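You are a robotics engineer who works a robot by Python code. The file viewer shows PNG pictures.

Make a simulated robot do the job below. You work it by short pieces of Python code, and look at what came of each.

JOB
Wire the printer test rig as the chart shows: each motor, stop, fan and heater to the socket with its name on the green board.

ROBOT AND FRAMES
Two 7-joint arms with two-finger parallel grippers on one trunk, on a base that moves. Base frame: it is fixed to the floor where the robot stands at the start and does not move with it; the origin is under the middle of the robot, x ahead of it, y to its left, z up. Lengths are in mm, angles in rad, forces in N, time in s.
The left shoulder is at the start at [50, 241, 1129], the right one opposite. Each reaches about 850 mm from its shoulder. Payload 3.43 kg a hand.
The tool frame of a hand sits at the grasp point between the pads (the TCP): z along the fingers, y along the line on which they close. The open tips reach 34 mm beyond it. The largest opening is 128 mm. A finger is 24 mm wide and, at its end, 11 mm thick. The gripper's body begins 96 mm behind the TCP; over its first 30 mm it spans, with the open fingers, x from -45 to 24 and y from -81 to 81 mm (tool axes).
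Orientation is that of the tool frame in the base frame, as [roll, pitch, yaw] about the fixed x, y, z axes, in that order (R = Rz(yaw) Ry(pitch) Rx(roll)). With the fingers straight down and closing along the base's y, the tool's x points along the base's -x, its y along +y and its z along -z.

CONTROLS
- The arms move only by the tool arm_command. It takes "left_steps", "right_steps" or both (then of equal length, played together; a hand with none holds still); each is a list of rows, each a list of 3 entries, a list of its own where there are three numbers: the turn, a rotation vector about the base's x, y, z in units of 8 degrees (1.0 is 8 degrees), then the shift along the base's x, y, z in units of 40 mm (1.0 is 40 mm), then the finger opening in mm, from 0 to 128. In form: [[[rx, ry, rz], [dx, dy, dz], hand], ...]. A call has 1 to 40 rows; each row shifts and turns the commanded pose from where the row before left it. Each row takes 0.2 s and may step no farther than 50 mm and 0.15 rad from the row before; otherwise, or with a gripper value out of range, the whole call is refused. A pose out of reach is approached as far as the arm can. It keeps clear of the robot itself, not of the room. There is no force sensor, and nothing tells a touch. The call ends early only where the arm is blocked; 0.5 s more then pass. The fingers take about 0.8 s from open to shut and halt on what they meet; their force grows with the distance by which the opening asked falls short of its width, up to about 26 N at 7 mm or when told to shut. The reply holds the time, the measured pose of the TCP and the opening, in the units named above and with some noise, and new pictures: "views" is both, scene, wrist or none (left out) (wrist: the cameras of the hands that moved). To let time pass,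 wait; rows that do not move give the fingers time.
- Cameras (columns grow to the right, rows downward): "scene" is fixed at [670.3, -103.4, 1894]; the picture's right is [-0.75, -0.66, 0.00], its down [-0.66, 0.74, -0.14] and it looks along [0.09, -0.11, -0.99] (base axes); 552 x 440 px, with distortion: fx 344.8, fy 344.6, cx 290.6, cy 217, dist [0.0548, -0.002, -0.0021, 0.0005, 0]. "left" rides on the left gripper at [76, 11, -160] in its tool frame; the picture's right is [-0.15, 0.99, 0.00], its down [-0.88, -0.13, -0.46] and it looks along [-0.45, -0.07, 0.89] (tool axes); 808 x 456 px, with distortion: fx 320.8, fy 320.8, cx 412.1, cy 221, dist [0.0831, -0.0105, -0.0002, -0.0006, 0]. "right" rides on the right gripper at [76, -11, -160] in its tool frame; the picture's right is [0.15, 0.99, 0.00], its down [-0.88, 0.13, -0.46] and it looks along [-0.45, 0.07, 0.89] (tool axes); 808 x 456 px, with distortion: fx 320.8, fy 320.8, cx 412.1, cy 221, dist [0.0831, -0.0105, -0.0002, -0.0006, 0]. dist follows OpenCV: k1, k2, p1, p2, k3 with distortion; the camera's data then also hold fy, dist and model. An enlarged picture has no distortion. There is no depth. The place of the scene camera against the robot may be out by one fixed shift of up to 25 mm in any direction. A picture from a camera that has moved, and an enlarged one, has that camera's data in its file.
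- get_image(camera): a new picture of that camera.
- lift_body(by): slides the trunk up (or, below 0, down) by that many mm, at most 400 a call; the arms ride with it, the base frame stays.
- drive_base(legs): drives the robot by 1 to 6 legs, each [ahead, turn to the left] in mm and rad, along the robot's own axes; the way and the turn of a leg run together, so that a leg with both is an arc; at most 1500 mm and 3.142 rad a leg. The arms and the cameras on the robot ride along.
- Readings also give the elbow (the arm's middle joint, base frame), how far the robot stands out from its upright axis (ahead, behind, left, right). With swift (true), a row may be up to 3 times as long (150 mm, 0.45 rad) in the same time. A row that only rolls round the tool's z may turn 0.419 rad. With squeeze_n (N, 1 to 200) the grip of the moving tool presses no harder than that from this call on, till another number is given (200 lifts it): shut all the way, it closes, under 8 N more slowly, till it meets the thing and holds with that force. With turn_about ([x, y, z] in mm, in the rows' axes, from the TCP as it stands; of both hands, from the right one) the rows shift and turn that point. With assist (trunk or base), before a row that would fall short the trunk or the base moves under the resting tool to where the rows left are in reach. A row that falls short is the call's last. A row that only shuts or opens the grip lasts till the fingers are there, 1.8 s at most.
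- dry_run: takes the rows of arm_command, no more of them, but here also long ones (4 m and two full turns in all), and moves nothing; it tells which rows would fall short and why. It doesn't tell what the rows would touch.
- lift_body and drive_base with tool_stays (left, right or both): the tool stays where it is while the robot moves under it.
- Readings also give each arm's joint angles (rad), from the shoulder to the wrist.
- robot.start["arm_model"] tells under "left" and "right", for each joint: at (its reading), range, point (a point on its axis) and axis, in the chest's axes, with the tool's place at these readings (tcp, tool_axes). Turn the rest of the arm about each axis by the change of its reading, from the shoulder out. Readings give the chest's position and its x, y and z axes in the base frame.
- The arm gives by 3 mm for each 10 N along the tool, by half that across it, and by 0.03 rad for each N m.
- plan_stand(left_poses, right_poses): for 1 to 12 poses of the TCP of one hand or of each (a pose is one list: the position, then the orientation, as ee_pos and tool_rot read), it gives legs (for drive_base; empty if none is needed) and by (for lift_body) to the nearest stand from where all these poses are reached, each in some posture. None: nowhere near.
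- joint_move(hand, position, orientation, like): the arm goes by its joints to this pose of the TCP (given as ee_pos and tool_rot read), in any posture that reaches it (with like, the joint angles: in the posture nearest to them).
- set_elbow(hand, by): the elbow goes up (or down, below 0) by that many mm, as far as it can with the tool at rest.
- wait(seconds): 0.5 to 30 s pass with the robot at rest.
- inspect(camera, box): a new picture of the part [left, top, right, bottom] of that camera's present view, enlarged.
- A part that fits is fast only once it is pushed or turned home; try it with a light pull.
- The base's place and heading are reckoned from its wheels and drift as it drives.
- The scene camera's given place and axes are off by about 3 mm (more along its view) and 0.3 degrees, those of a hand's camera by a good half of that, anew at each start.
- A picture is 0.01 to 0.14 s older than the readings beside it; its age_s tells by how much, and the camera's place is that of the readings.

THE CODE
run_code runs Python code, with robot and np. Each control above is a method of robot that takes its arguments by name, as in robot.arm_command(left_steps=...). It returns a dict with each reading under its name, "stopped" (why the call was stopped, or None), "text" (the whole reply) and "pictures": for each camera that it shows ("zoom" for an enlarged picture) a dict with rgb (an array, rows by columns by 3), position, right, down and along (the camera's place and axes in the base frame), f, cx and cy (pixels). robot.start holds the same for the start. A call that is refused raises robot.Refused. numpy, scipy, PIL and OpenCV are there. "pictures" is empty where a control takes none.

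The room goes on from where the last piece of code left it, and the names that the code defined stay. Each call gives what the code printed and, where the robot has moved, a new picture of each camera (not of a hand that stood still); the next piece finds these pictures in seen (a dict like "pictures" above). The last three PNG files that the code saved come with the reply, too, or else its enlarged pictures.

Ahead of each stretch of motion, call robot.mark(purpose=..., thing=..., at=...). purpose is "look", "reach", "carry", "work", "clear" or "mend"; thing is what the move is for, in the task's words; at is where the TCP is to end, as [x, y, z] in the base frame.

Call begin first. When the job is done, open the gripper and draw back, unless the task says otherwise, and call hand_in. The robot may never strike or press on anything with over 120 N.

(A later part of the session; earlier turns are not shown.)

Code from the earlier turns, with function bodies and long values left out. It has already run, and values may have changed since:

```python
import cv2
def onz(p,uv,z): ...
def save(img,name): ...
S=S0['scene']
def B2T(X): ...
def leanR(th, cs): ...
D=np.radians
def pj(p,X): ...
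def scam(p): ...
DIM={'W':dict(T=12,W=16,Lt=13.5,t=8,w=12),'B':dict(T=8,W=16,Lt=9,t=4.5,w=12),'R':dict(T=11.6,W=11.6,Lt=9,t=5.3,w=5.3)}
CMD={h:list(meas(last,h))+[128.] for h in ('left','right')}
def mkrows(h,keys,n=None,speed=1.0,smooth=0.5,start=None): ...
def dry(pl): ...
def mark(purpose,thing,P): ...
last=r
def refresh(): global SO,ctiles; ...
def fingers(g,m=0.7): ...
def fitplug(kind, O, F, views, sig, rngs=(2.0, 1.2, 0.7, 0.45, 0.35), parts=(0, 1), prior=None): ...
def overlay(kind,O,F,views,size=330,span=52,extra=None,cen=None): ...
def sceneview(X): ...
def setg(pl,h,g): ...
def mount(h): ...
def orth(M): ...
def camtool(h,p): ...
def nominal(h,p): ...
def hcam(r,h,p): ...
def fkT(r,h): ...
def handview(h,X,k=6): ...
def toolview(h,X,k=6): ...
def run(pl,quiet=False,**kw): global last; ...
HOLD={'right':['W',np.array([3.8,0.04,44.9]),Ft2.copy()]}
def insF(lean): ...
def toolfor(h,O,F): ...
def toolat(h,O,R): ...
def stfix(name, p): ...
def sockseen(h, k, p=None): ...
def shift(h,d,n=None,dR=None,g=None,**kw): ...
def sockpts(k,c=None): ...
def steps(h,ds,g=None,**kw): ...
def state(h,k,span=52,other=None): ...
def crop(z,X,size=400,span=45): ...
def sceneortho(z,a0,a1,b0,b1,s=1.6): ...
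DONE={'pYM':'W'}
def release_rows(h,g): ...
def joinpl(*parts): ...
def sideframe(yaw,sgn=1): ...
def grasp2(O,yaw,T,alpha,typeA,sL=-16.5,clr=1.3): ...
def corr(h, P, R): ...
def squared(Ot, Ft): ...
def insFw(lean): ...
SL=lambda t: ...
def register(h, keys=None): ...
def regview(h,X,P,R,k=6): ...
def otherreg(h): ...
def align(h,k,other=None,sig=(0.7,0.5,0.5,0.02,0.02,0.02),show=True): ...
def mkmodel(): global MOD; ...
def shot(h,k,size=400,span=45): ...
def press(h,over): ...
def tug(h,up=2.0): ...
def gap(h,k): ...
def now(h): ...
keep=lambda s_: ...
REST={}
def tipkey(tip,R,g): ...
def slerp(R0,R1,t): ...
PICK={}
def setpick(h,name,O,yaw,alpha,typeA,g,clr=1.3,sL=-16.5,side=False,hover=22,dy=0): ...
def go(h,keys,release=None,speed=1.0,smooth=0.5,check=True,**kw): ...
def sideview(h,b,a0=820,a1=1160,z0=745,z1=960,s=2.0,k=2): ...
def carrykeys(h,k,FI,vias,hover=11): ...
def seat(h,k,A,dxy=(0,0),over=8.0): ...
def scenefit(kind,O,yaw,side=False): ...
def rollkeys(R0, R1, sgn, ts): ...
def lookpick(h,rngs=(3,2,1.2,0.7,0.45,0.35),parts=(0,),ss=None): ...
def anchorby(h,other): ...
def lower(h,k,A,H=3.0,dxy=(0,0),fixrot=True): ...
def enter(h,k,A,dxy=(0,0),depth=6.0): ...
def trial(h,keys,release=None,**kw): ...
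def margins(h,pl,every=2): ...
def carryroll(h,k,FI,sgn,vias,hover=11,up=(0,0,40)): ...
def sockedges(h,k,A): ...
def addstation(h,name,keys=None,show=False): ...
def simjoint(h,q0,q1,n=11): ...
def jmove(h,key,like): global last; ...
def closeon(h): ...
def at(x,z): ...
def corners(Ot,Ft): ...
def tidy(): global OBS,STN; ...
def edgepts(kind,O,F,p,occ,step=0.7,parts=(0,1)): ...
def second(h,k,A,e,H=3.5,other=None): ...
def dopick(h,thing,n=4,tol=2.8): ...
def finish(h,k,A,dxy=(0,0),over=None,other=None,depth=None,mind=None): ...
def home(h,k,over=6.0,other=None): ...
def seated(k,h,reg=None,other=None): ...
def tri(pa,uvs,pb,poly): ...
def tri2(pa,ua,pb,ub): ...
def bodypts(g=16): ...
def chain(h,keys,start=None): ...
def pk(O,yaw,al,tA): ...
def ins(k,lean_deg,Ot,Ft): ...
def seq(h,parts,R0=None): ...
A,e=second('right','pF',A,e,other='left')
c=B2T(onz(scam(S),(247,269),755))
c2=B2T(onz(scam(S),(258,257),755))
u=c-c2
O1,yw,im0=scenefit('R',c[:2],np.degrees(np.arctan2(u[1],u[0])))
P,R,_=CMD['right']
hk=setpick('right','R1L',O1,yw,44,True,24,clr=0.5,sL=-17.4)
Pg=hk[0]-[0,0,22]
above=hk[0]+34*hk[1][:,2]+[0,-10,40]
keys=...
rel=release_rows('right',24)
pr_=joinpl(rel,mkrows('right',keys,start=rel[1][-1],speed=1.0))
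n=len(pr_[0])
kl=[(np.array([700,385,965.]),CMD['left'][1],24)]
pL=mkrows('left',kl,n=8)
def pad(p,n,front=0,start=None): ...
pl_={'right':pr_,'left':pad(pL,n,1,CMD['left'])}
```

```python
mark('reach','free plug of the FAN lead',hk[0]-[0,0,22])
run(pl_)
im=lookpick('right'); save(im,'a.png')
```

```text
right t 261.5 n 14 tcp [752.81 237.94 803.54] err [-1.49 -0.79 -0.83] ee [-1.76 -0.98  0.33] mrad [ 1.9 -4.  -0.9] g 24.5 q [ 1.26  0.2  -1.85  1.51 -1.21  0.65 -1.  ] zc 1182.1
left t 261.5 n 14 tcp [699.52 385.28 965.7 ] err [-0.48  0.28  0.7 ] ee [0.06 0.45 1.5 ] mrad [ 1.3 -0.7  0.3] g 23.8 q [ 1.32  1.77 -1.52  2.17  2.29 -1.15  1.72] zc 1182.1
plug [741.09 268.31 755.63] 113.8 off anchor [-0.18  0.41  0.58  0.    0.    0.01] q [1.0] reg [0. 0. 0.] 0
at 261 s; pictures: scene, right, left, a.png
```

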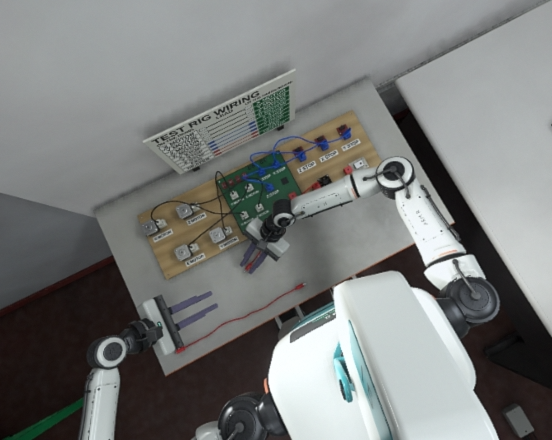

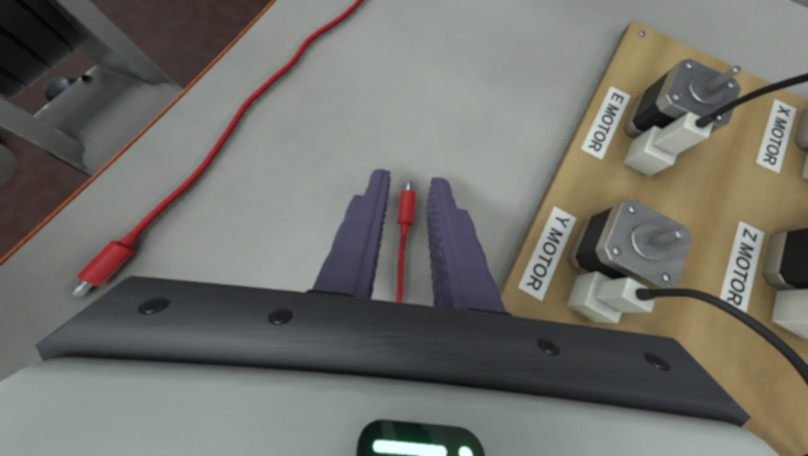

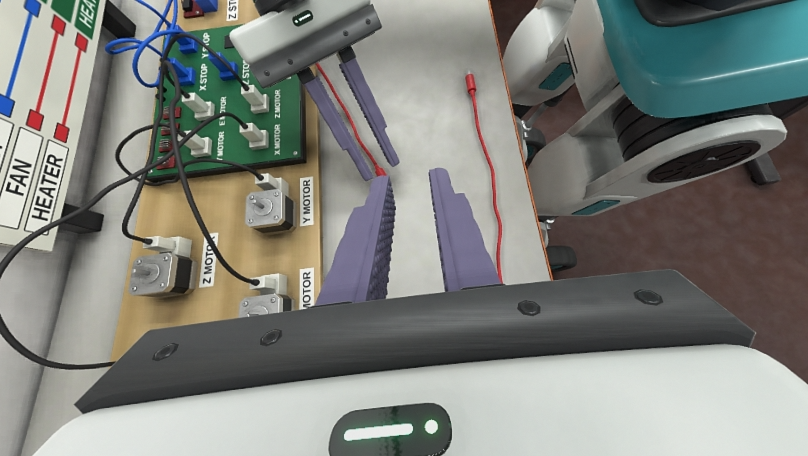

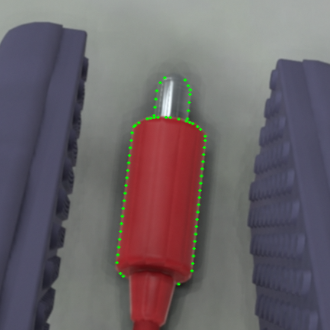

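```python
im=dopick('right','free plug of the FAN lead'); save(im,'a.png')
for ld in (170,):
    FI=insF((np.cos(D(ld)),np.sin(D(ld)),0))
    keys=carrykeys('right','bF',FI,[([780,190,865],.3),([845,80,870],.8),([880,28,845],1)])
    pl_=trial('right',keys,speed=.85)
    for P_,R_,g_ in pl_['right'][1]:
        B_=P_+bodypts()@R_.T; print(np.round(P_+R_@HOLD['right'][1]),'body zmin',np.round(B_[:,2].min()),'cam',np.round(P_+R_@[76,-11,-160]),'z',np.round(R_[:,2],2))
```

```text
right t 262.6 n 4 tcp [755.43 238.59 781.43] err [-0.28 -0.71 -1.43] ee [-0.52 -1.5  -0.46] mrad [-2.9 -3.1 -1.6] g 24.5 q [ 1.21  0.18 -1.84  1.44 -1.2   0.67 -1.06] zc 1182.1
plug [741.7  268.05 755.73] 113.4 off anchor [-0.66 -0.04  0.68  0.    0.   -0.01] q [1.0] reg [0. 0. 0.] 0
in tool [ 5.69 -0.63 41.04] want [ 4.45  0.   42.27] low corner above table -1.2
opening 10.6
held [ 6.26 -0.04 41.37] [ 0.64  0.04  0.15 -0.    0.   -0.  ] [1.0]
18 every row is in reach
[743. 269. 773.] body zmin 837.0 cam [769. 183. 967.] z [-0.28  0.63 -0.72]
[746. 261. 802.] body zmin 870.0 cam [767. 182. 999.] z [-0.27  0.6  -0.75]
[755. 243. 820.] body zmin 897.0 cam [ 762.  178. 1024.] z [-0.23  0.54 -0.81]
[763. 225. 835.] body zmin 920.0 cam [ 755.  174. 1043.] z [-0.18  0.47 -0.86]
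[772. 207. 850.] body zmin 943.0 cam [ 748.  170. 1059.] z [-0.13  0.4  -0.91]
[780. 190. 862.] body zmin 962.0 cam [ 740.  165. 1070.] z [-0.07  0.33 -0.94]
[789. 174. 865.] body zmin 973.0 cam [ 732.  161. 1070.] z [-0.    0.27 -0.96]
[798. 159. 866.] body zmin 980.0 cam [ 723.  156. 1066.] z [ 0.07  0.2  -0.98]
[806. 145. 866.] body zmin 984.0 cam [ 715.  150. 1059.] z [ 0.15  0.14 -0.98]
[815. 130. 867.] body zmin 982.0 cam [ 707.  143. 1051.] z [ 0.23  0.09 -0.97]
[824. 115. 868.] body zmin 979.0 cam [ 700.  134. 1040.] z [ 0.31  0.03 -0.95]
[833. 100. 869.] body zmin 976.0 cam [ 693.  124. 1028.] z [ 0.39 -0.01 -0.92]
[842.  85. 869.] body zmin 971.0 cam [ 688.  111. 1014.] z [ 0.47 -0.05 -0.88]
[853.  68. 864.] body zmin 961.0 cam [685.  96. 993.] z [ 0.54 -0.08 -0.83]
[865.  51. 856.] body zmin 946.0 cam [685.  77. 968.] z [ 0.62 -0.11 -0.78]
[877.  33. 841.] body zmin 925.0 cam [687.  57. 935.] z [ 0.69 -0.12 -0.71]
[883.  25. 816.] body zmin 899.0 cam [690.  48. 906.] z [ 0.71 -0.13 -0.69]
[884.  23. 803.] body zmin 886.0 cam [692.  46. 892.] z [ 0.71 -0.13 -0.69]
at 263 s; pictures: scene, right, a.png
```

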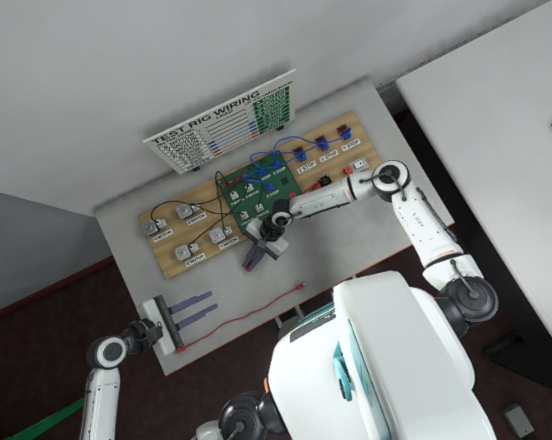

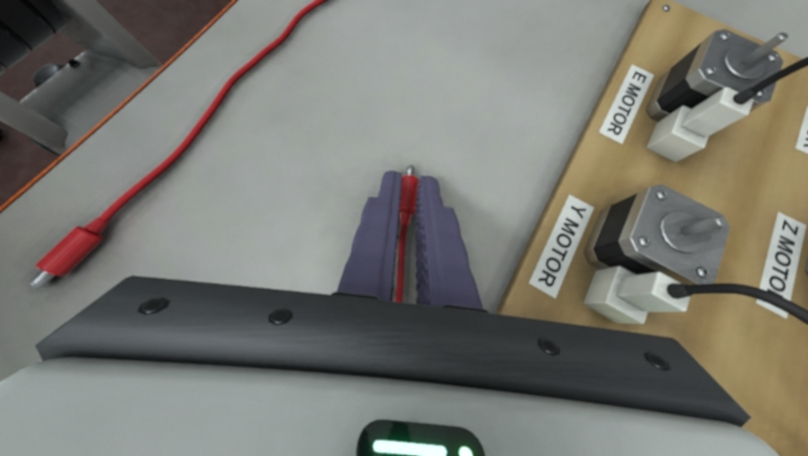

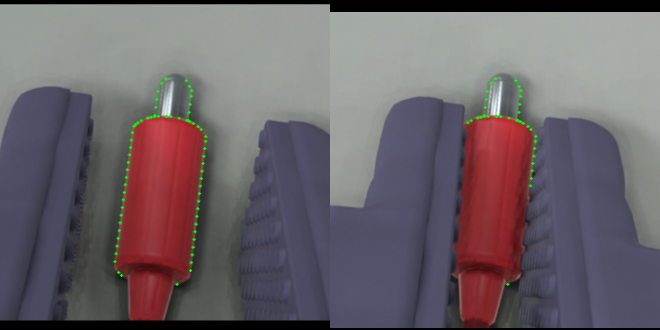

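```python
go('right',keys,speed=.85)
A=align('right','bF',other='left',sig=(0.7,.4,.8,.02,.02,.006)); e=sockedges('right','bF',A)
```

```text
right t 267.3 n 18 tcp [859.13  25.77 834.63] err [-0.22 -1.74 -1.78] ee [ 0.07 -1.01 -1.31] mrad [ 0.1 -3.1 -0.3] g 10.5 q [ 1.8  -0.04 -2.45  2.05 -2.41  1.32 -0.52] zc 1178.8
reg [-0.27  0.19  0.3  -0.6   0.02  0.57] [('bH', 0.5), ('bF', 0.5), ('pH', 0.2)]
own   [-0.    0.03  0.35  0.   -0.01  0.  ] [0.96] tip-sock [-0.81 -1.53  9.61]
both  [ 0.57 -0.   -0.79 -0.   -0.03  0.  ] [1.0, 1.0] tip-sock [ 0.15 -1.67  9.04] other reg [ 0.18  0.33 -0.19] 2
socket seen (array([-0.02,  0.07,  0.  ]), array([5.7, 5.6]))
tilt (deg, a b) [-1.57  0.16] yaw 80.03671636870371
socket edges: offset [-0.03  0.01] support a,b [21. 21.] rms 0.12
at 267 s; pictures: scene, right, a.png
```

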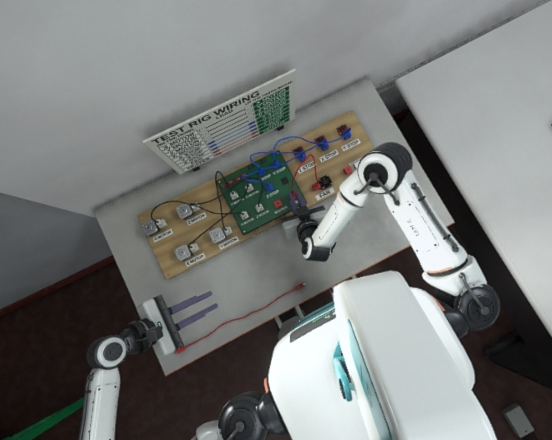

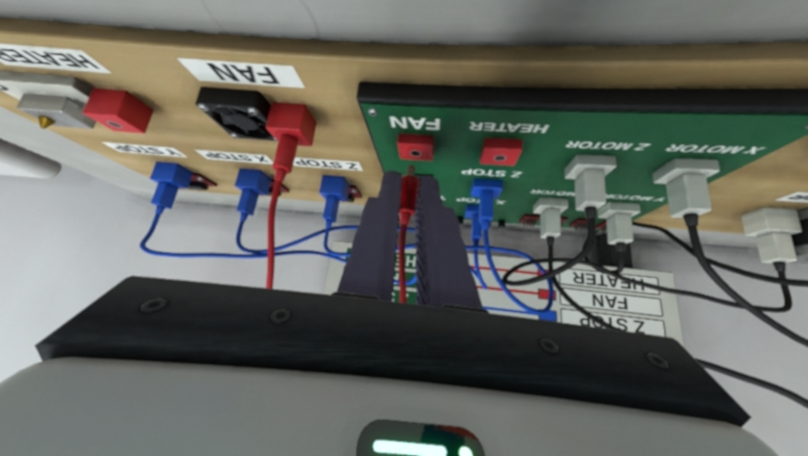

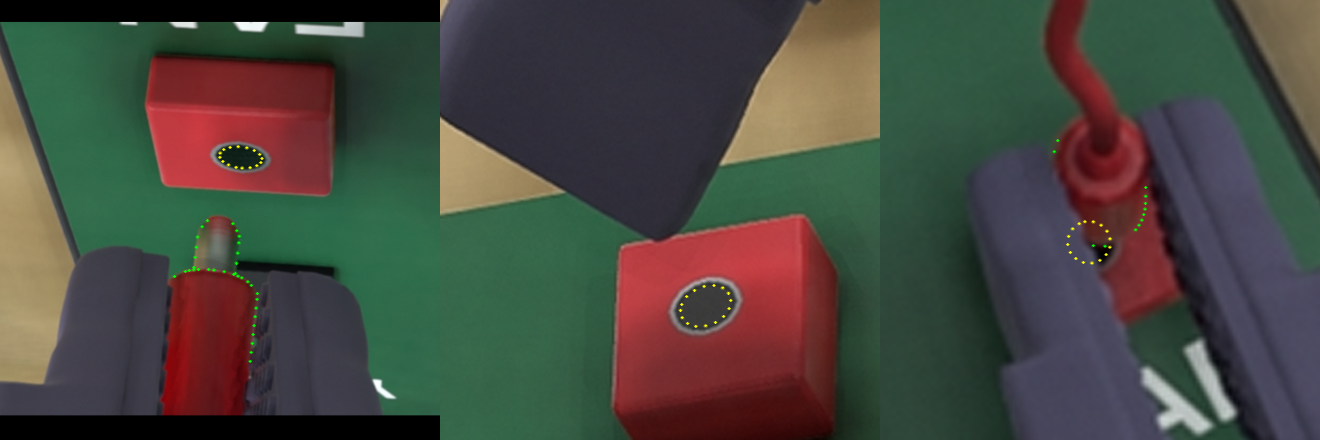

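```python
def align2(h,k,sig=(0.7,0.3,0.9,0.01,0.02,0.006),show=True):
    kind,Ot,Ft=HOLD[h]; Lt=DIM[kind]['Lt']
    P,R,x,rs=register(h); print('reg',x,rs)
    Ow,Fw=P+R@Ot,R@Ft; occ=[P+f@R.T for f in fingers(last[h+'_gripper_width']+1.5)]
    V=[(regview(h,Ow-6*Fw[:,0],P,R),occ),(sceneview(Ow)[0],[P+f@R.T for f in fingers(last[h+'_gripper_width']+1.0,0.2)])]
    O3,F3,inf=fitplug(kind,Ow,Fw,V[:1],sig); print('own  ',np.round(inf['x'],2),inf['q'],'tip-sock',O3+Lt*F3[:,0]-SO[k])
    O3,F3,inf=fitplug(kind,O3,F3,V,sig,prior=(Ow,Fw)); print('scene',np.round(inf['x'],2),inf['q'],'tip-sock',O3+Lt*F3[:,0]-SO[k],'sd',np.round(inf['sd'],2),[len(d[1]) for d in inf['data']])
    print('tilt (deg, a b)',np.degrees(F3[:2,0])); cen=O3+Lt*F3[:,0]
    if show: save(overlay(kind,O3,F3,[(regview(h,cen,P,R),occ),V[1]],size=600,span=50,extra=sockpts(k),cen=cen-[0,0,-6]),'a.png')
    return dict(P=P,R=R,O=O3,F=F3,tip=cen,Ot=(O3-P)@R,Ft=R.T@F3)
A2=align2('right','bF')
sv=sceneview(SO['bH'])[0]; print('bH in scene',sockseen('right','bH',sv)[0]-SO['bH'])
```

```text
reg [-0.26  0.19  0.3  -0.61  0.02  0.57] [('bH', 0.5), ('bF', 0.5), ('pH', 0.2)]
own   [-0.05  0.    0.47  0.   -0.01  0.  ] [0.96] tip-sock [-0.91 -1.49  9.65]
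scene [-0.08  0.01  0.52  0.   -0.01  0.  ] [0.94, 0.23] tip-sock [-0.97 -1.49  9.68] sd [0.19 0.06 0.38 0.01 0.02 0.01] [54, 26]
tilt (deg, a b) [-0.48 -0.05]
bH in scene [ 0.08 -0.08  0.  ]
at 267 s; pictures: a.png
```

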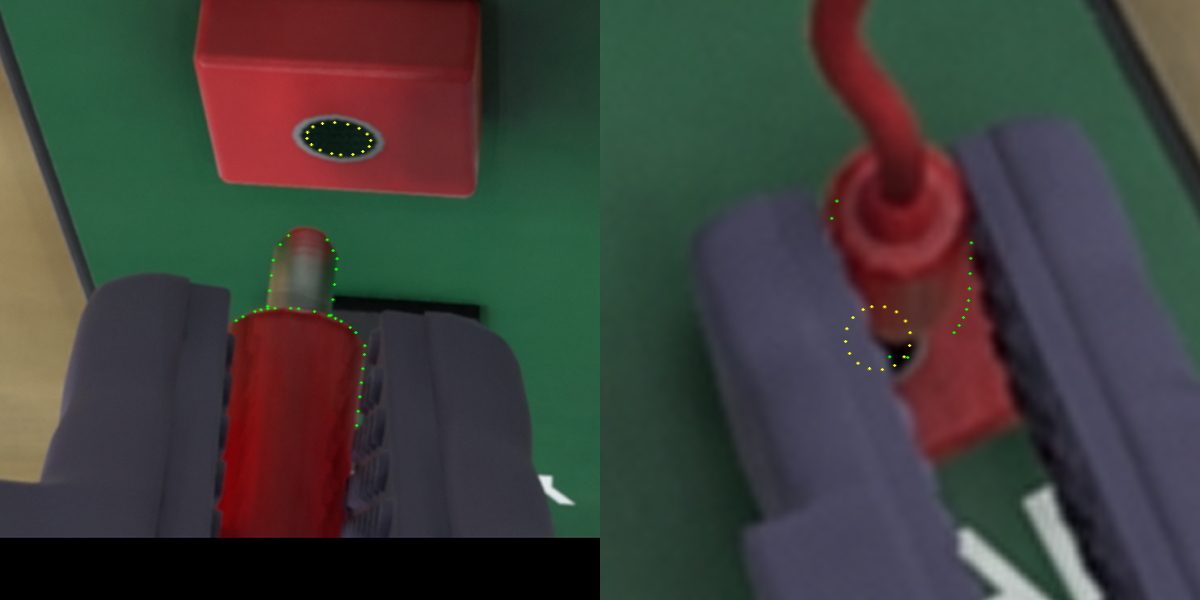

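```python
sv=sceneview(A['O'])[0]
def rings(p,O,F,size=600,span=36):
    c=O-10*F[:,0]; uv0=pj(p,c[None])[0]; k=p['f']/np.linalg.norm(c-p['position']); s=size/(span*k)
    M=np.array([[s,0,size/2-s*uv0[0]],[0,s,size/2-s*uv0[1]]]); im=cv2.warpAffine(p['rgb'],M,(size,size),flags=cv2.INTER_CUBIC)
    t=np.arange(0,6.28,0.2)
    for s_,r,col in ((-24,5.8,(0,255,0)),(0,5.8,(0,255,255))):
        X=O+s_*F[:,0]+r*(np.cos(t)[:,None]*F[:,1]+np.sin(t)[:,None]*F[:,2])
        for u in pj(p,X): cv2.circle(im,tuple(int(round(x)) for x in M@np.r_[u,1]),1,col,-1)
    return im
Fv=A2['F']; d=A2['O']-(A2['P']+A2['R']@[76,-11,-160]); d/=np.linalg.norm(d)
save(np.hstack([rings(sv,A['O'],A['F'],440),rings(sv,A2['O']+1.3*d,Fv,440),rings(sv,A2['O']+2.0*d,Fv,440)]),'a.png'); print(d, A2['tip']+1.3*d-SO['bF'])
```

```text
[ 0.9  -0.11 -0.42] [ 0.2  -1.63  9.14]
at 267 s; pictures: a.png
```

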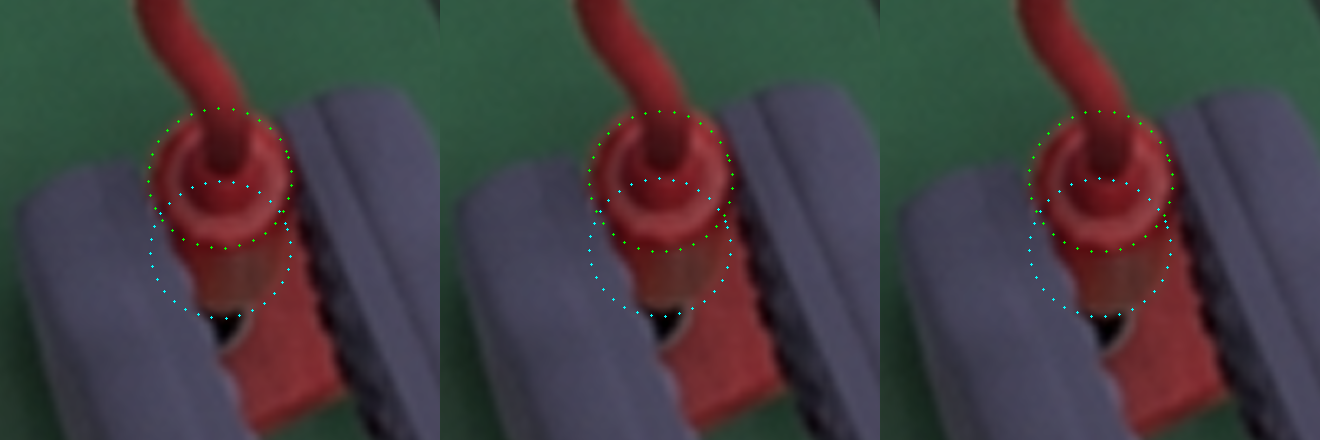

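```python
def shifted(A,dv):
    B=dict(A); B['O']=A['O']+dv; B['tip']=A['tip']+dv; B['Ot']=(B['O']-A['P'])@A['R']; return B
A=shifted(A2,1.3*d)
lower('right','bF',A,H=3.5,dxy=(0,0))
A=align('right','bF',None,sig=(0.3,0.2,0.08,0.004,0.002,0.004),show=False); e=sockedges('right','bF',A)
sv=sceneview(A['O'])[0]
save(np.hstack([shot('right','bF',440,span=36),rings(sv,A['O'],A['F'],440)]),'a.png')
```

```text
right t 268.3 n 3 tcp [859.08  27.25 829.53] err [ 0.29 -1.85 -1.02] ee [-0.32 -1.25  1.05] mrad [-1.7  6.2  0.7] g 10.5 q [ 1.79 -0.05 -2.45  2.03 -2.42  1.32 -0.52] zc 1178.8
reg [-0.22  0.48  0.16  0.86  0.01  0.04] [('bH', 0.7), ('bF', 0.7), ('pH', 0.2)]
own   [-0.03  0.11 -0.   -0.   -0.   -0.  ] [0.98] tip-sock [0.14 0.07 3.91]
socket seen (array([0.04, 0.05, 0.  ]), array([6. , 5.7]))
tilt (deg, a b) [-0.54  0.01] yaw 80.03536127898589
socket edges: offset [-0.03 -0.05] support a,b [21. 21.] rms 0.14
at 268 s; pictures: scene, right, a.png
```

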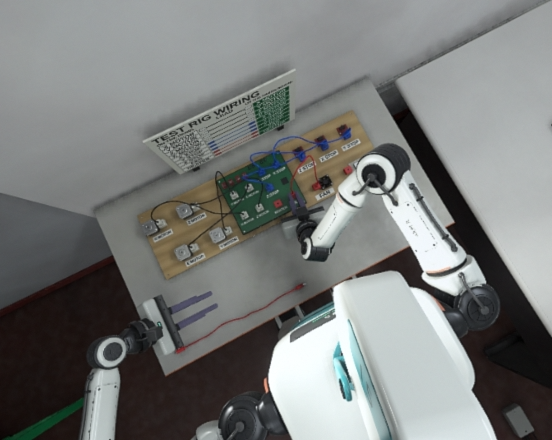

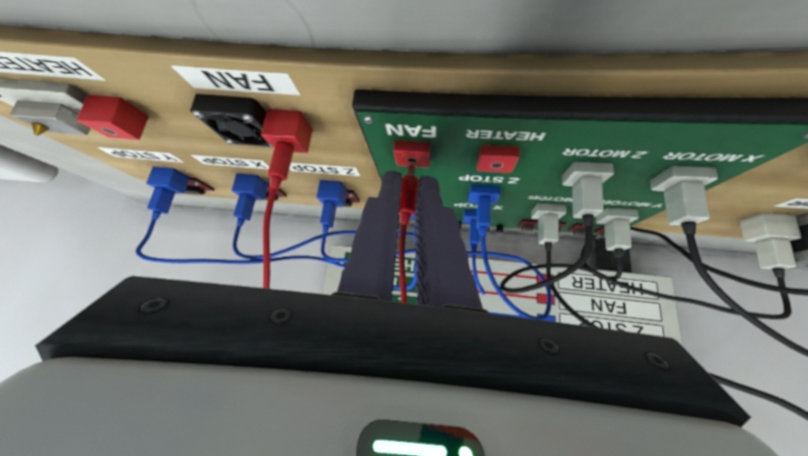

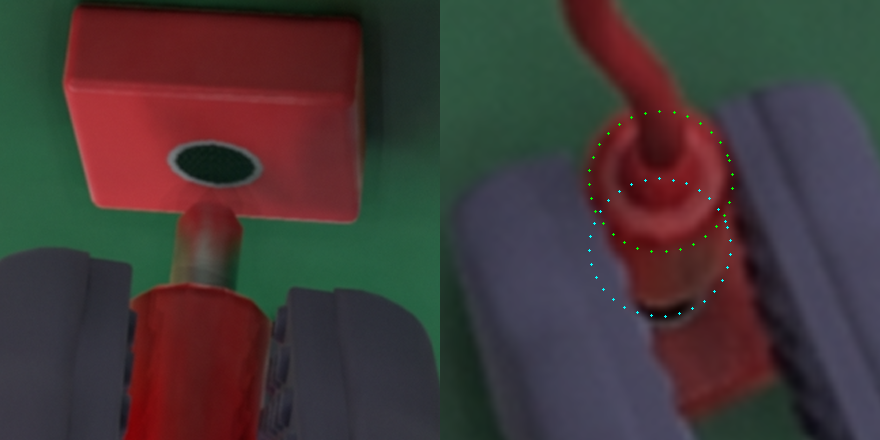

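```python
A=shifted(A,0.55*d)
finish('right','bF',A,dxy=e,other='left')
```

```text
right t 269.5 n 4 tcp [858.23  27.4  822.17] err [ 0.1  -1.64  0.3 ] ee [-1.37 -1.2   1.13] mrad [-2.7 -1.4 -0.2] g 10.5 q [ 1.76 -0.06 -2.46  2.02 -2.43  1.33 -0.51] zc 1178.8
depth reached 3.6 of 5.0 commanded
right t 270.6 n 4 tcp [857.23  27.34 816.25] err [-0.91 -1.71  4.38] ee [-0.84 -2.29  5.63] mrad [ -4.2 -12.3  -3. ] g 10.5 q [ 1.7  -0.03 -2.44  2.   -2.47  1.38 -0.55] zc 1177.8
gap -0.25, arm gives 5.7
registered shoulder-socket [ 0.04 -0.04 -0.33] refit [ 0.03 -0.05 -0.24] q [0.94] n 2
right t 271.3 n 2 tcp [859.21  26.56 817.13] err [ 1.07 -2.48 -2.49] ee [-0.43 -2.24 -1.23] mrad [-1.1  7.9  0.6] g 10.5 q [ 1.72 -0.02 -2.43  2.01 -2.46  1.36 -0.56] zc 1177.2
gap under pull 0.08
registered shoulder-socket [ 0.07 -0.11 -0.22] refit [ 0.05 -0.13 -0.83] q [0.84] n 2
at 271 s; pictures: scene, right, a.png
```

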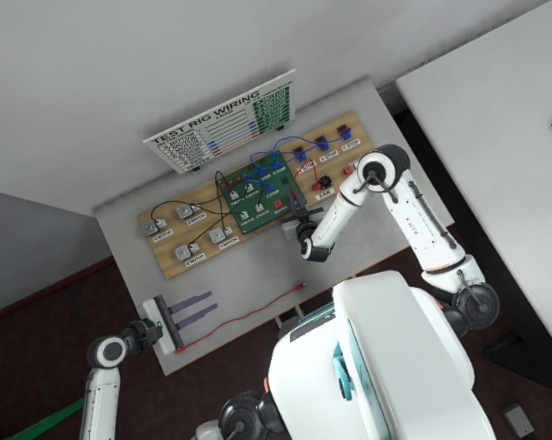

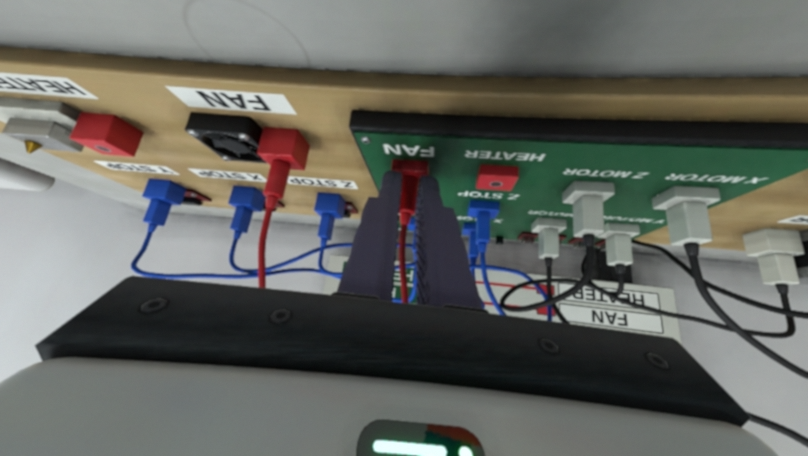

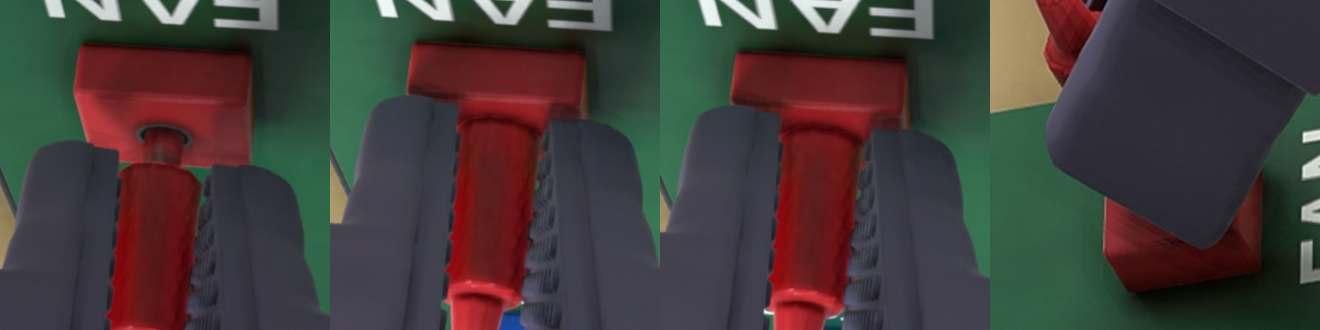

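```python
DONE['bF']='R'
P,R,x,rs=register('right'); pv=regview('right',SO['pF']+[0,0,12],P,R)
Fv=insF((-1,0,0))
save(np.hstack([rings(pv,SO['pF'],Fv,600,44),overlay('R',SO['pF'],Fv,[(pv,[])],size=600,span=44,cen=SO['pF']+[0,0,10])]),'a.png')
m=MOD['R'][0]; print(np.unique(np.round(m[:,0],2)), np.unique(np.round(np.hypot(m[:,1],m[:,2]),2))); m=MOD['R'][1]; print(np.unique(np.round(m[:,0],2)), np.unique(np.round(np.hypot(m[:,1],m[:,2]),2)))
O1,yw,im0=scenefit('R',REST['R2R'][0][:2],np.degrees(REST['R2R'][1]))
save(sceneortho(754,540,1120,-430,640,1.2),'b.png')
```

```text
[-24.  -23.3  -0.7   0. ] [5.   5.75]
[0. 7. 9.] [1.4  2.65]
scene fit [613.6  124.94 755.05] -90.4 [0.81]
at 271 s; pictures: a.png, b.png
```

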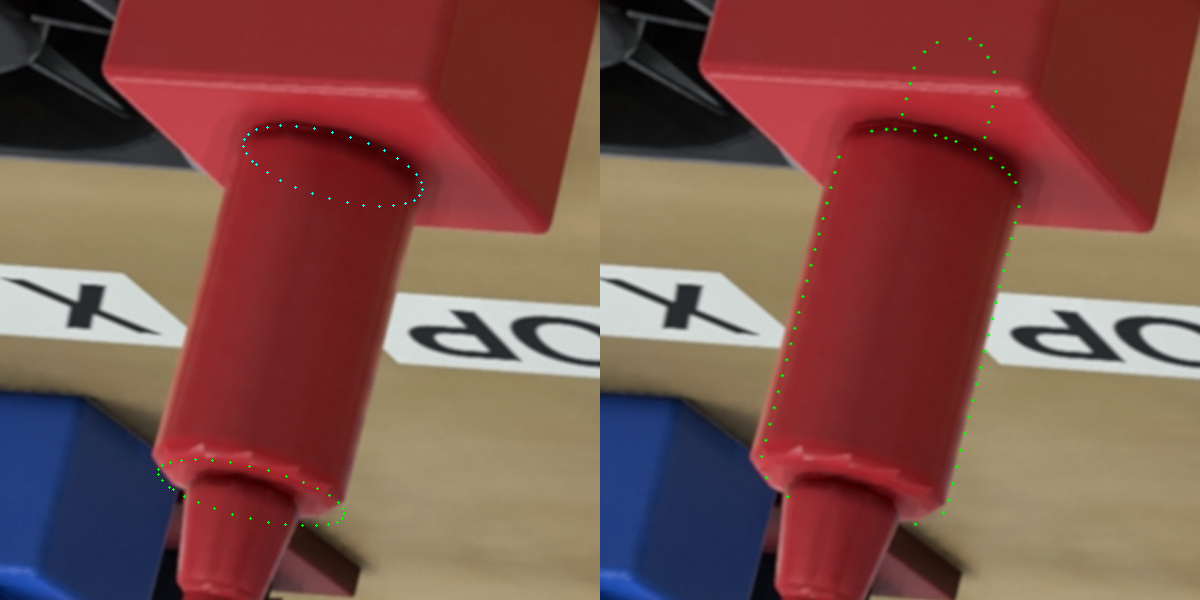

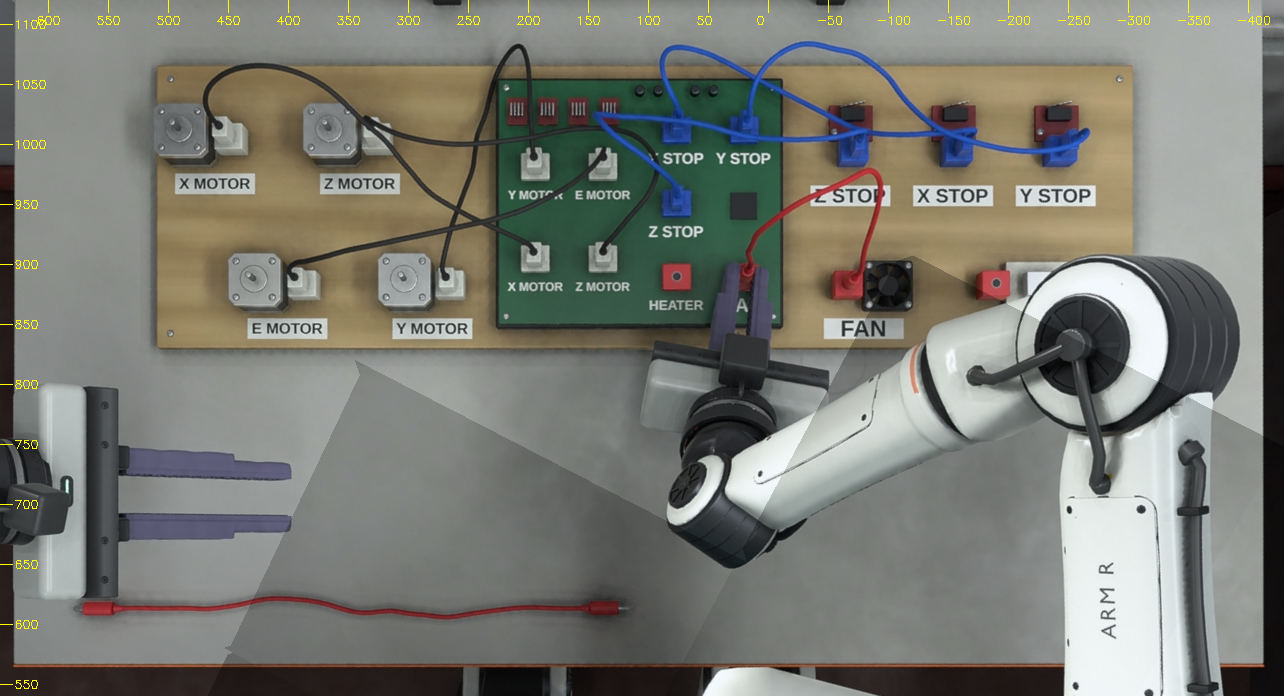

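```python
MOD['R'][0][:,1:]*=5.88/5.75
P,R,_=CMD['right']; Rw=leanR(D(-45),1)
kr=[(P-50*R[:,2]+[0,0,5],R,24),(P-75*R[:,2]+[-5,-25,25],slerp(R,Rw,.1),24),(np.array([745,-130,955.]),Rw,24)]
rel=release_rows('right',24); pr_=joinpl(rel,mkrows('right',kr,start=rel[1][-1]))
hk=setpick('left','R2R',O1,yw,48,True,24,clr=0.7,sL=-17.0)
above=hk[0]+34*hk[1][:,2]+[5,15,45]
pL=mkrows('left',[tipkey(above,hk[1],24),hk],speed=0.8); fr=max(len(pr_[0])+3-len(pL[0]),4); n=fr+len(pL[0])
pl_={'right':pad(pr_,n),'left':pad(pL,n,fr,CMD['left'])}
t_=dry(pl_); print(n,fr,len(pr_[0]),t_[:300]); assert 'every row' in t_
for (Pr,Rr,_),(Pl,Rl,_) in zip(pl_['right'][1],pl_['left'][1]): print(np.round(Pr),np.round(Pr-260*Rr[:,2]),np.round(Pl),np.round(Pl+Rl@[76,11,-160]))
```

```text
21 11 18 every row is in reach
[858.  29. 820.] [672.  62. 998.] [700. 385. 965.] [ 689.  444. 1132.]
[846.  31. 833.] [ 660.   63. 1012.] [700. 385. 965.] [ 689.  444. 1132.]
[822.  31. 862.] [ 640.   62. 1045.] [700. 385. 965.] [ 689.  444. 1132.]
[804.  17. 889.] [ 639.   44. 1088.] [700. 385. 965.] [ 689.  444. 1132.]
[797.   5. 901.] [ 649.   25. 1114.] [700. 385. 965.] [ 689.  444. 1132.]
[793.  -5. 908.] [ 664.    5. 1133.] [700. 385. 965.] [ 689.  444. 1132.]
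[789. -16. 914.] [ 678.  -18. 1149.] [700. 385. 965.] [ 689.  444. 1132.]
[786. -27. 920.] [ 692.  -43. 1162.] [700. 385. 965.] [ 689.  444. 1132.]
[782. -38. 925.] [ 706.  -70. 1171.] [700. 385. 965.] [ 689.  444. 1132.]
[778. -49. 930.] [ 718.  -99. 1178.] [700. 385. 965.] [ 689.  444. 1132.]
[774. -61. 935.] [ 729. -129. 1181.] [700. 385. 965.] [ 689.  444. 1132.]
[770. -72. 939.] [ 737. -160. 1181.] [695. 373. 958.] [ 684.  433. 1125.]
[766. -84. 943.] [ 744. -192. 1178.] [686. 349. 945.] [ 675.  410. 1111.]
[761. -96. 946.] [ 748. -224. 1172.] [674. 319. 928.] [ 664.  381. 1094.]
[ 756. -107.  949.] [ 750. -255. 1163.] [663. 289. 912.] [ 652.  352. 1077.]
[ 751. -119.  952.] [ 749. -285. 1152.] [651. 258. 895.] [ 641.  323. 1060.]
[ 747. -126.  954.] [ 747. -304. 1143.] [640. 228. 878.] [ 629.  294. 1043.]
[ 745. -130.  955.] [ 745. -314. 1139.] [628. 199. 861.] [ 618.  266. 1025.]
[ 745. -130.  955.] [ 745. -314. 1139.] [619. 174. 836.] [ 608.  242. 1000.]
[ 745. -130.  955.] [ 745. -314. 1139.] [615. 164. 815.] [605. 232. 978.]
[ 745. -130.  955.] [ 745. -314. 1139.] [614. 159. 803.] [603. 227. 967.]
at 271 s; pictures: scene
```

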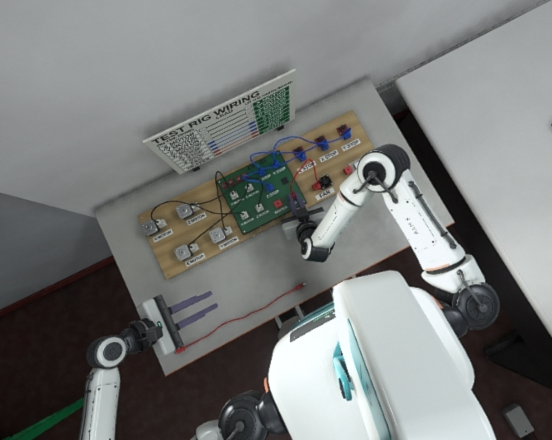

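```python
kr=[(P-38*R[:,2]+[0,0,8],R,24),(P-55*R[:,2]+[-5,-25,35],slerp(R,Rw,.15),24),(np.array([745,-130,955.]),Rw,24)]
pr_=joinpl(rel,mkrows('right',kr,start=rel[1][-1])); fr=max(len(pr_[0])+1-len(pL[0]),4); n=fr+len(pL[0])
pl_={'right':pad(pr_,n),'left':pad(pL,n,fr,CMD['left'])}
t_=dry(pl_); assert 'every row' in t_, t_
mark('reach','plug of the HEATER lead',hk[0]-[0,0,22])
run(pl_)
im=lookpick('left'); save(im,'a.png')
```

```text
right t 276.0 n 19 tcp [ 744.25 -130.43  953.76] err [-0.75 -0.43 -1.24] ee [-0.47 -0.98  0.7 ] mrad [ 1.7 -1.9 -5.9] g 24.6 q [ 1.91  1.54 -2.11  2.14 -0.92  1.01 -1.24] zc 1177.5
left t 276.0 n 19 tcp [611.92 159.13 803.02] err [-1.95 -0.22 -0.41] ee [-1.57 -1.09 -0.83] mrad [4.1 1.4 2.7] g 23.8 q [ 0.81  1.12 -1.78  2.38  0.87 -0.44  2.86] zc 1177.5
plug [612.97 124.45 755.17] -90.1 off anchor [ 0.5  -0.63  0.12 -0.    0.    0.01] q [0.98] reg [0. 0. 0.] 0
at 276 s; pictures: scene, right, left, a.png
```

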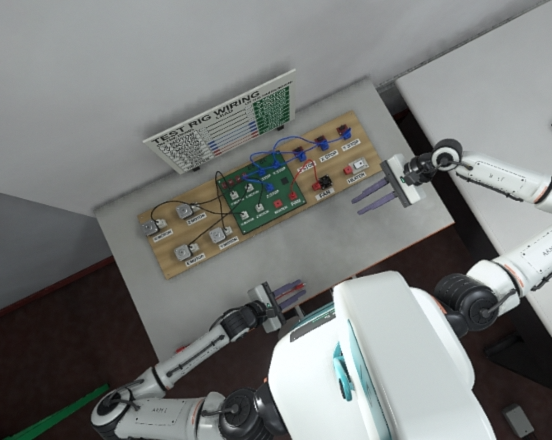

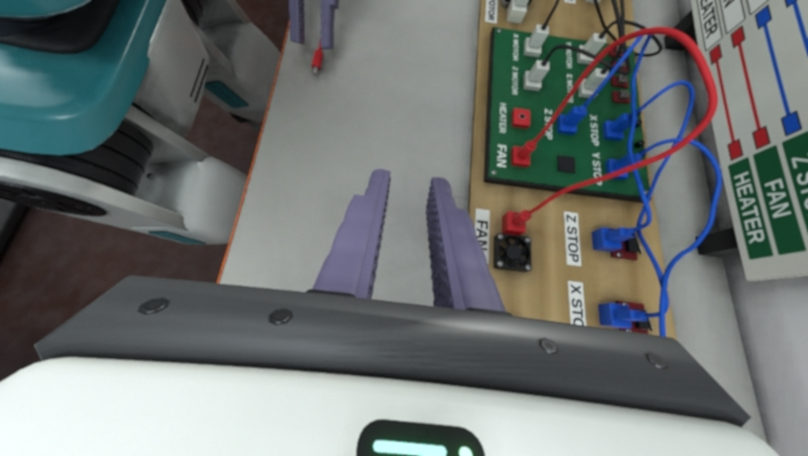

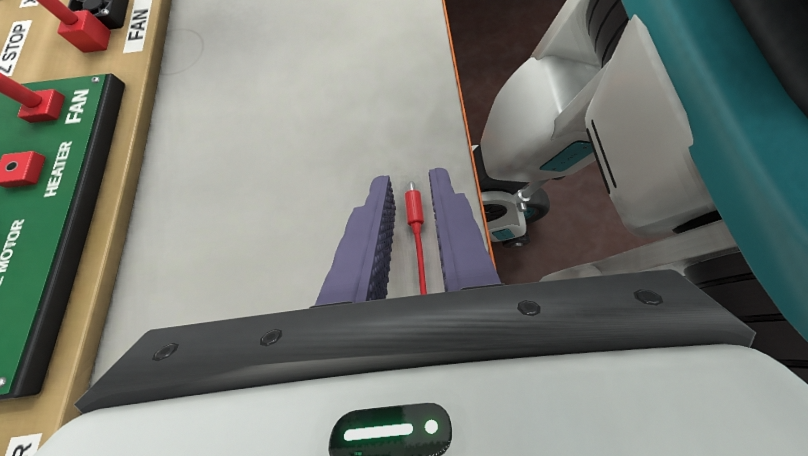

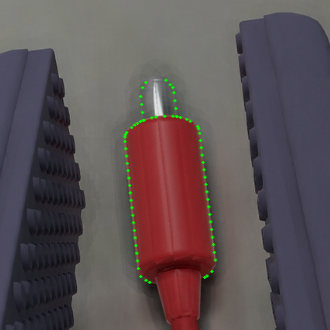

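```python
Pg,Rg,Ot,Ft=pk(PICK['left']['O'],PICK['left']['yaw'],48,True)
Pi,Ri=ins('bH',165,Ot,Ft)
t_=chain('left',[(Pg,Rg,24),(Pg+[0,0,40],Rg,0),(np.array([700,130,885.]),slerp(Rg,Ri,.35),0),(np.array([810,95,895.]),slerp(Rg,Ri,.85),0),(Pi+[0,0,50],Ri,0),(Pi-[0,0,8],Ri,0)]); print(t_)
assert 'every row' in t_
im=dopick('left','plug of the HEATER lead'); save(im,'a.png')
FI=insF((np.cos(D(165)),np.sin(D(165)),0))
keys=carrykeys('left','bH',FI,[([705,115,860],.35),([825,88,868],.85),([878,79,842],1)])
pl_=trial('left',keys,speed=.85)
for P_,R_,g_ in pl_['left'][1]:
    B_=P_+bodypts()@R_.T; print(np.round(P_+R_@HOLD['left'][1]),'body zmin',np.round(B_[:,2].min()),'amax',np.round(B_[:,0].max()),'cam',np.round(P_+R_@[76,11,-160]),'z',np.round(R_[:,2],2))
```

```text
every row is in reach
left t 277.2 n 4 tcp [614.53 159.59 781.71] err [-0.43  0.52  0.05] ee [-0.49  0.23  0.74] mrad [-2.9 -0.1 -1. ] g 23.8 q [ 0.71  1.09 -1.73  2.3   0.9  -0.39  2.77] zc 1179.1
plug [613.09 124.45 755.28] -90.3 off anchor [ 0.49 -0.51  0.23 -0.    0.   -0.  ] q [0.95] reg [0. 0. 0.] 0
in tool [ 3.57  1.31 43.83] want [ 3.42  0.   43.22] low corner above table 0.9
opening 10.6
held [ 3.44 -0.19 43.75] [-0.15  0.19 -0.04 -0.   -0.   -0.  ] [0.97]
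22 every row is in reach
[616. 124. 771.] body zmin 827.0 amax 697.0 cam [604. 227. 961.] z [-0.   -0.74 -0.67]
[623. 123. 798.] body zmin 856.0 amax 707.0 cam [608. 221. 990.] z [-0.   -0.72 -0.69]
[636. 122. 810.] body zmin 871.0 amax 724.0 cam [ 614.  210. 1007.] z [-0.   -0.68 -0.73]
[650. 120. 820.] body zmin 883.0 amax 740.0 cam [ 619.  200. 1019.] z [ 0.   -0.64 -0.77]
[663. 119. 830.] body zmin 897.0 amax 754.0 cam [ 623.  190. 1031.] z [ 0.01 -0.6  -0.8 ]
[677. 118. 840.] body zmin 910.0 amax 766.0 cam [ 627.  180. 1041.] z [ 0.03 -0.55 -0.83]
[690. 116. 849.] body zmin 924.0 amax 777.0 cam [ 630.  172. 1050.] z [ 0.06 -0.51 -0.86]
[704. 115. 857.] body zmin 937.0 amax 785.0 cam [ 633.  164. 1056.] z [ 0.08 -0.46 -0.88]
[717. 112. 860.] body zmin 945.0 amax 791.0 cam [ 634.  156. 1056.] z [ 0.12 -0.42 -0.9 ]
[729. 110. 861.] body zmin 951.0 amax 795.0 cam [ 635.  148. 1053.] z [ 0.15 -0.38 -0.91]
[742. 107. 862.] body zmin 957.0 amax 798.0 cam [ 637.  142. 1048.] z [ 0.2  -0.34 -0.92]
[754. 104. 863.] body zmin 959.0 amax 800.0 cam [ 638.  137. 1043.] z [ 0.24 -0.31 -0.92]
[767. 101. 864.] body zmin 959.0 amax 800.0 cam [ 641.  133. 1036.] z [ 0.29 -0.27 -0.92]
[780.  98. 864.] body zmin 959.0 amax 800.0 cam [ 643.  131. 1029.] z [ 0.33 -0.24 -0.91]
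[792.  95. 865.] body zmin 959.0 amax 798.0 cam [ 647.  129. 1022.] z [ 0.38 -0.22 -0.9 ]
[805.  93. 866.] body zmin 959.0 amax 796.0 cam [ 651.  129. 1014.] z [ 0.43 -0.2  -0.88]
[819.  90. 867.] body zmin 959.0 amax 794.0 cam [ 656.  130. 1004.] z [ 0.48 -0.18 -0.86]
[834.  87. 863.] body zmin 954.0 amax 807.0 cam [665. 131. 991.] z [ 0.53 -0.17 -0.83]
[853.  83. 854.] body zmin 946.0 amax 823.0 cam [678. 134. 972.] z [ 0.58 -0.17 -0.8 ]
[872.  80. 840.] body zmin 931.0 amax 840.0 cam [693. 137. 948.] z [ 0.63 -0.17 -0.76]
[882.  79. 816.] body zmin 907.0 amax 848.0 cam [702. 138. 921.] z [ 0.64 -0.17 -0.75]
[884.  78. 803.] body zmin 894.0 amax 851.0 cam [704. 138. 908.] z [ 0.64 -0.17 -0.75]
at 278 s; pictures: scene, left, a.png
```

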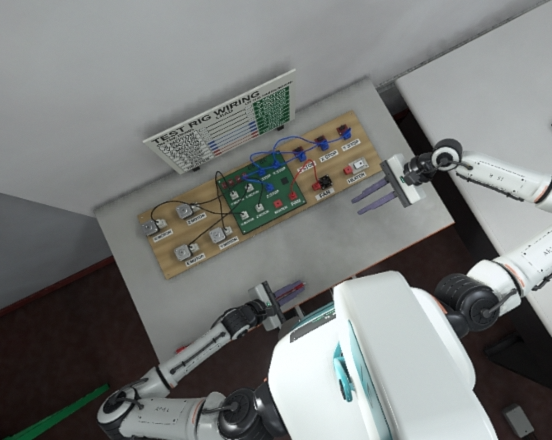

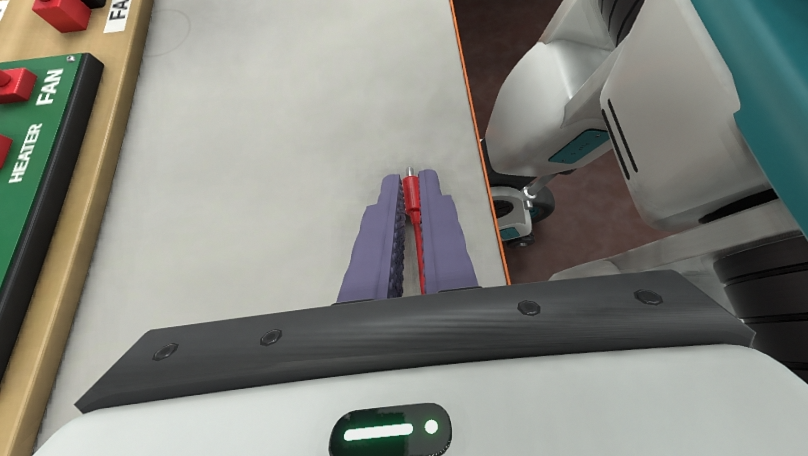

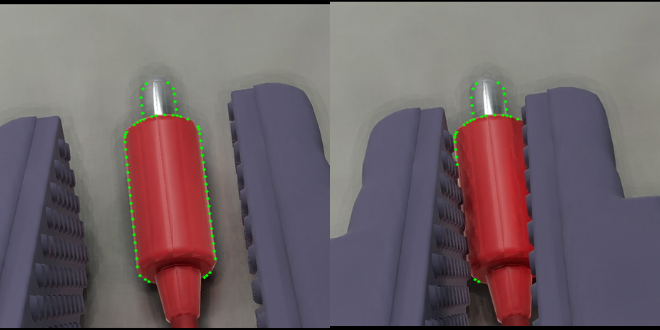

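```python
go('left',keys,speed=.85)
A=align('left','bH',None,sig=(0.6,0.3,0.3,0.01,0.01,0.006),show=False); e=sockedges('left','bH',A)
sv=sceneview(A['O'])[0]; rvw=regview('right',A['O'],*otherreg('right')[:2])
save(np.hstack([shot('left','bH',440,span=50),rings(sv,A['O'],A['F'],440),rings(rvw,A['O'],A['F'],440,50)]),'a.png')
```

```text
left t 282.8 n 22 tcp [859.66  85.09 838.19] err [ 0.72 -0.03 -0.07] ee [ 0.51 -0.79  0.34] mrad [0.6 0.8 1.4] g 10.6 q [ 1.47  0.23 -2.05  1.99  0.49 -1.28  1.86] zc 1179.8
reg [-0.42  0.23 -0.25 -0.63  0.09  0.17] [('bH', 0.3), ('pH', 0.2)]
own   [ 0.13  0.19  0.03 -0.   -0.    0.  ] [0.89] tip-sock [ 0.18  0.05 10.53]
socket seen (array([ 0.03, -0.01,  0.  ]), array([5.7, 5.6]))
tilt (deg, a b) [-0.21 -0.05] yaw 75.09618827572194
socket edges: offset [ 0.02 -0.04] support a,b [21. 21.] rms 0.21
at 283 s; pictures: scene, left, a.png
```

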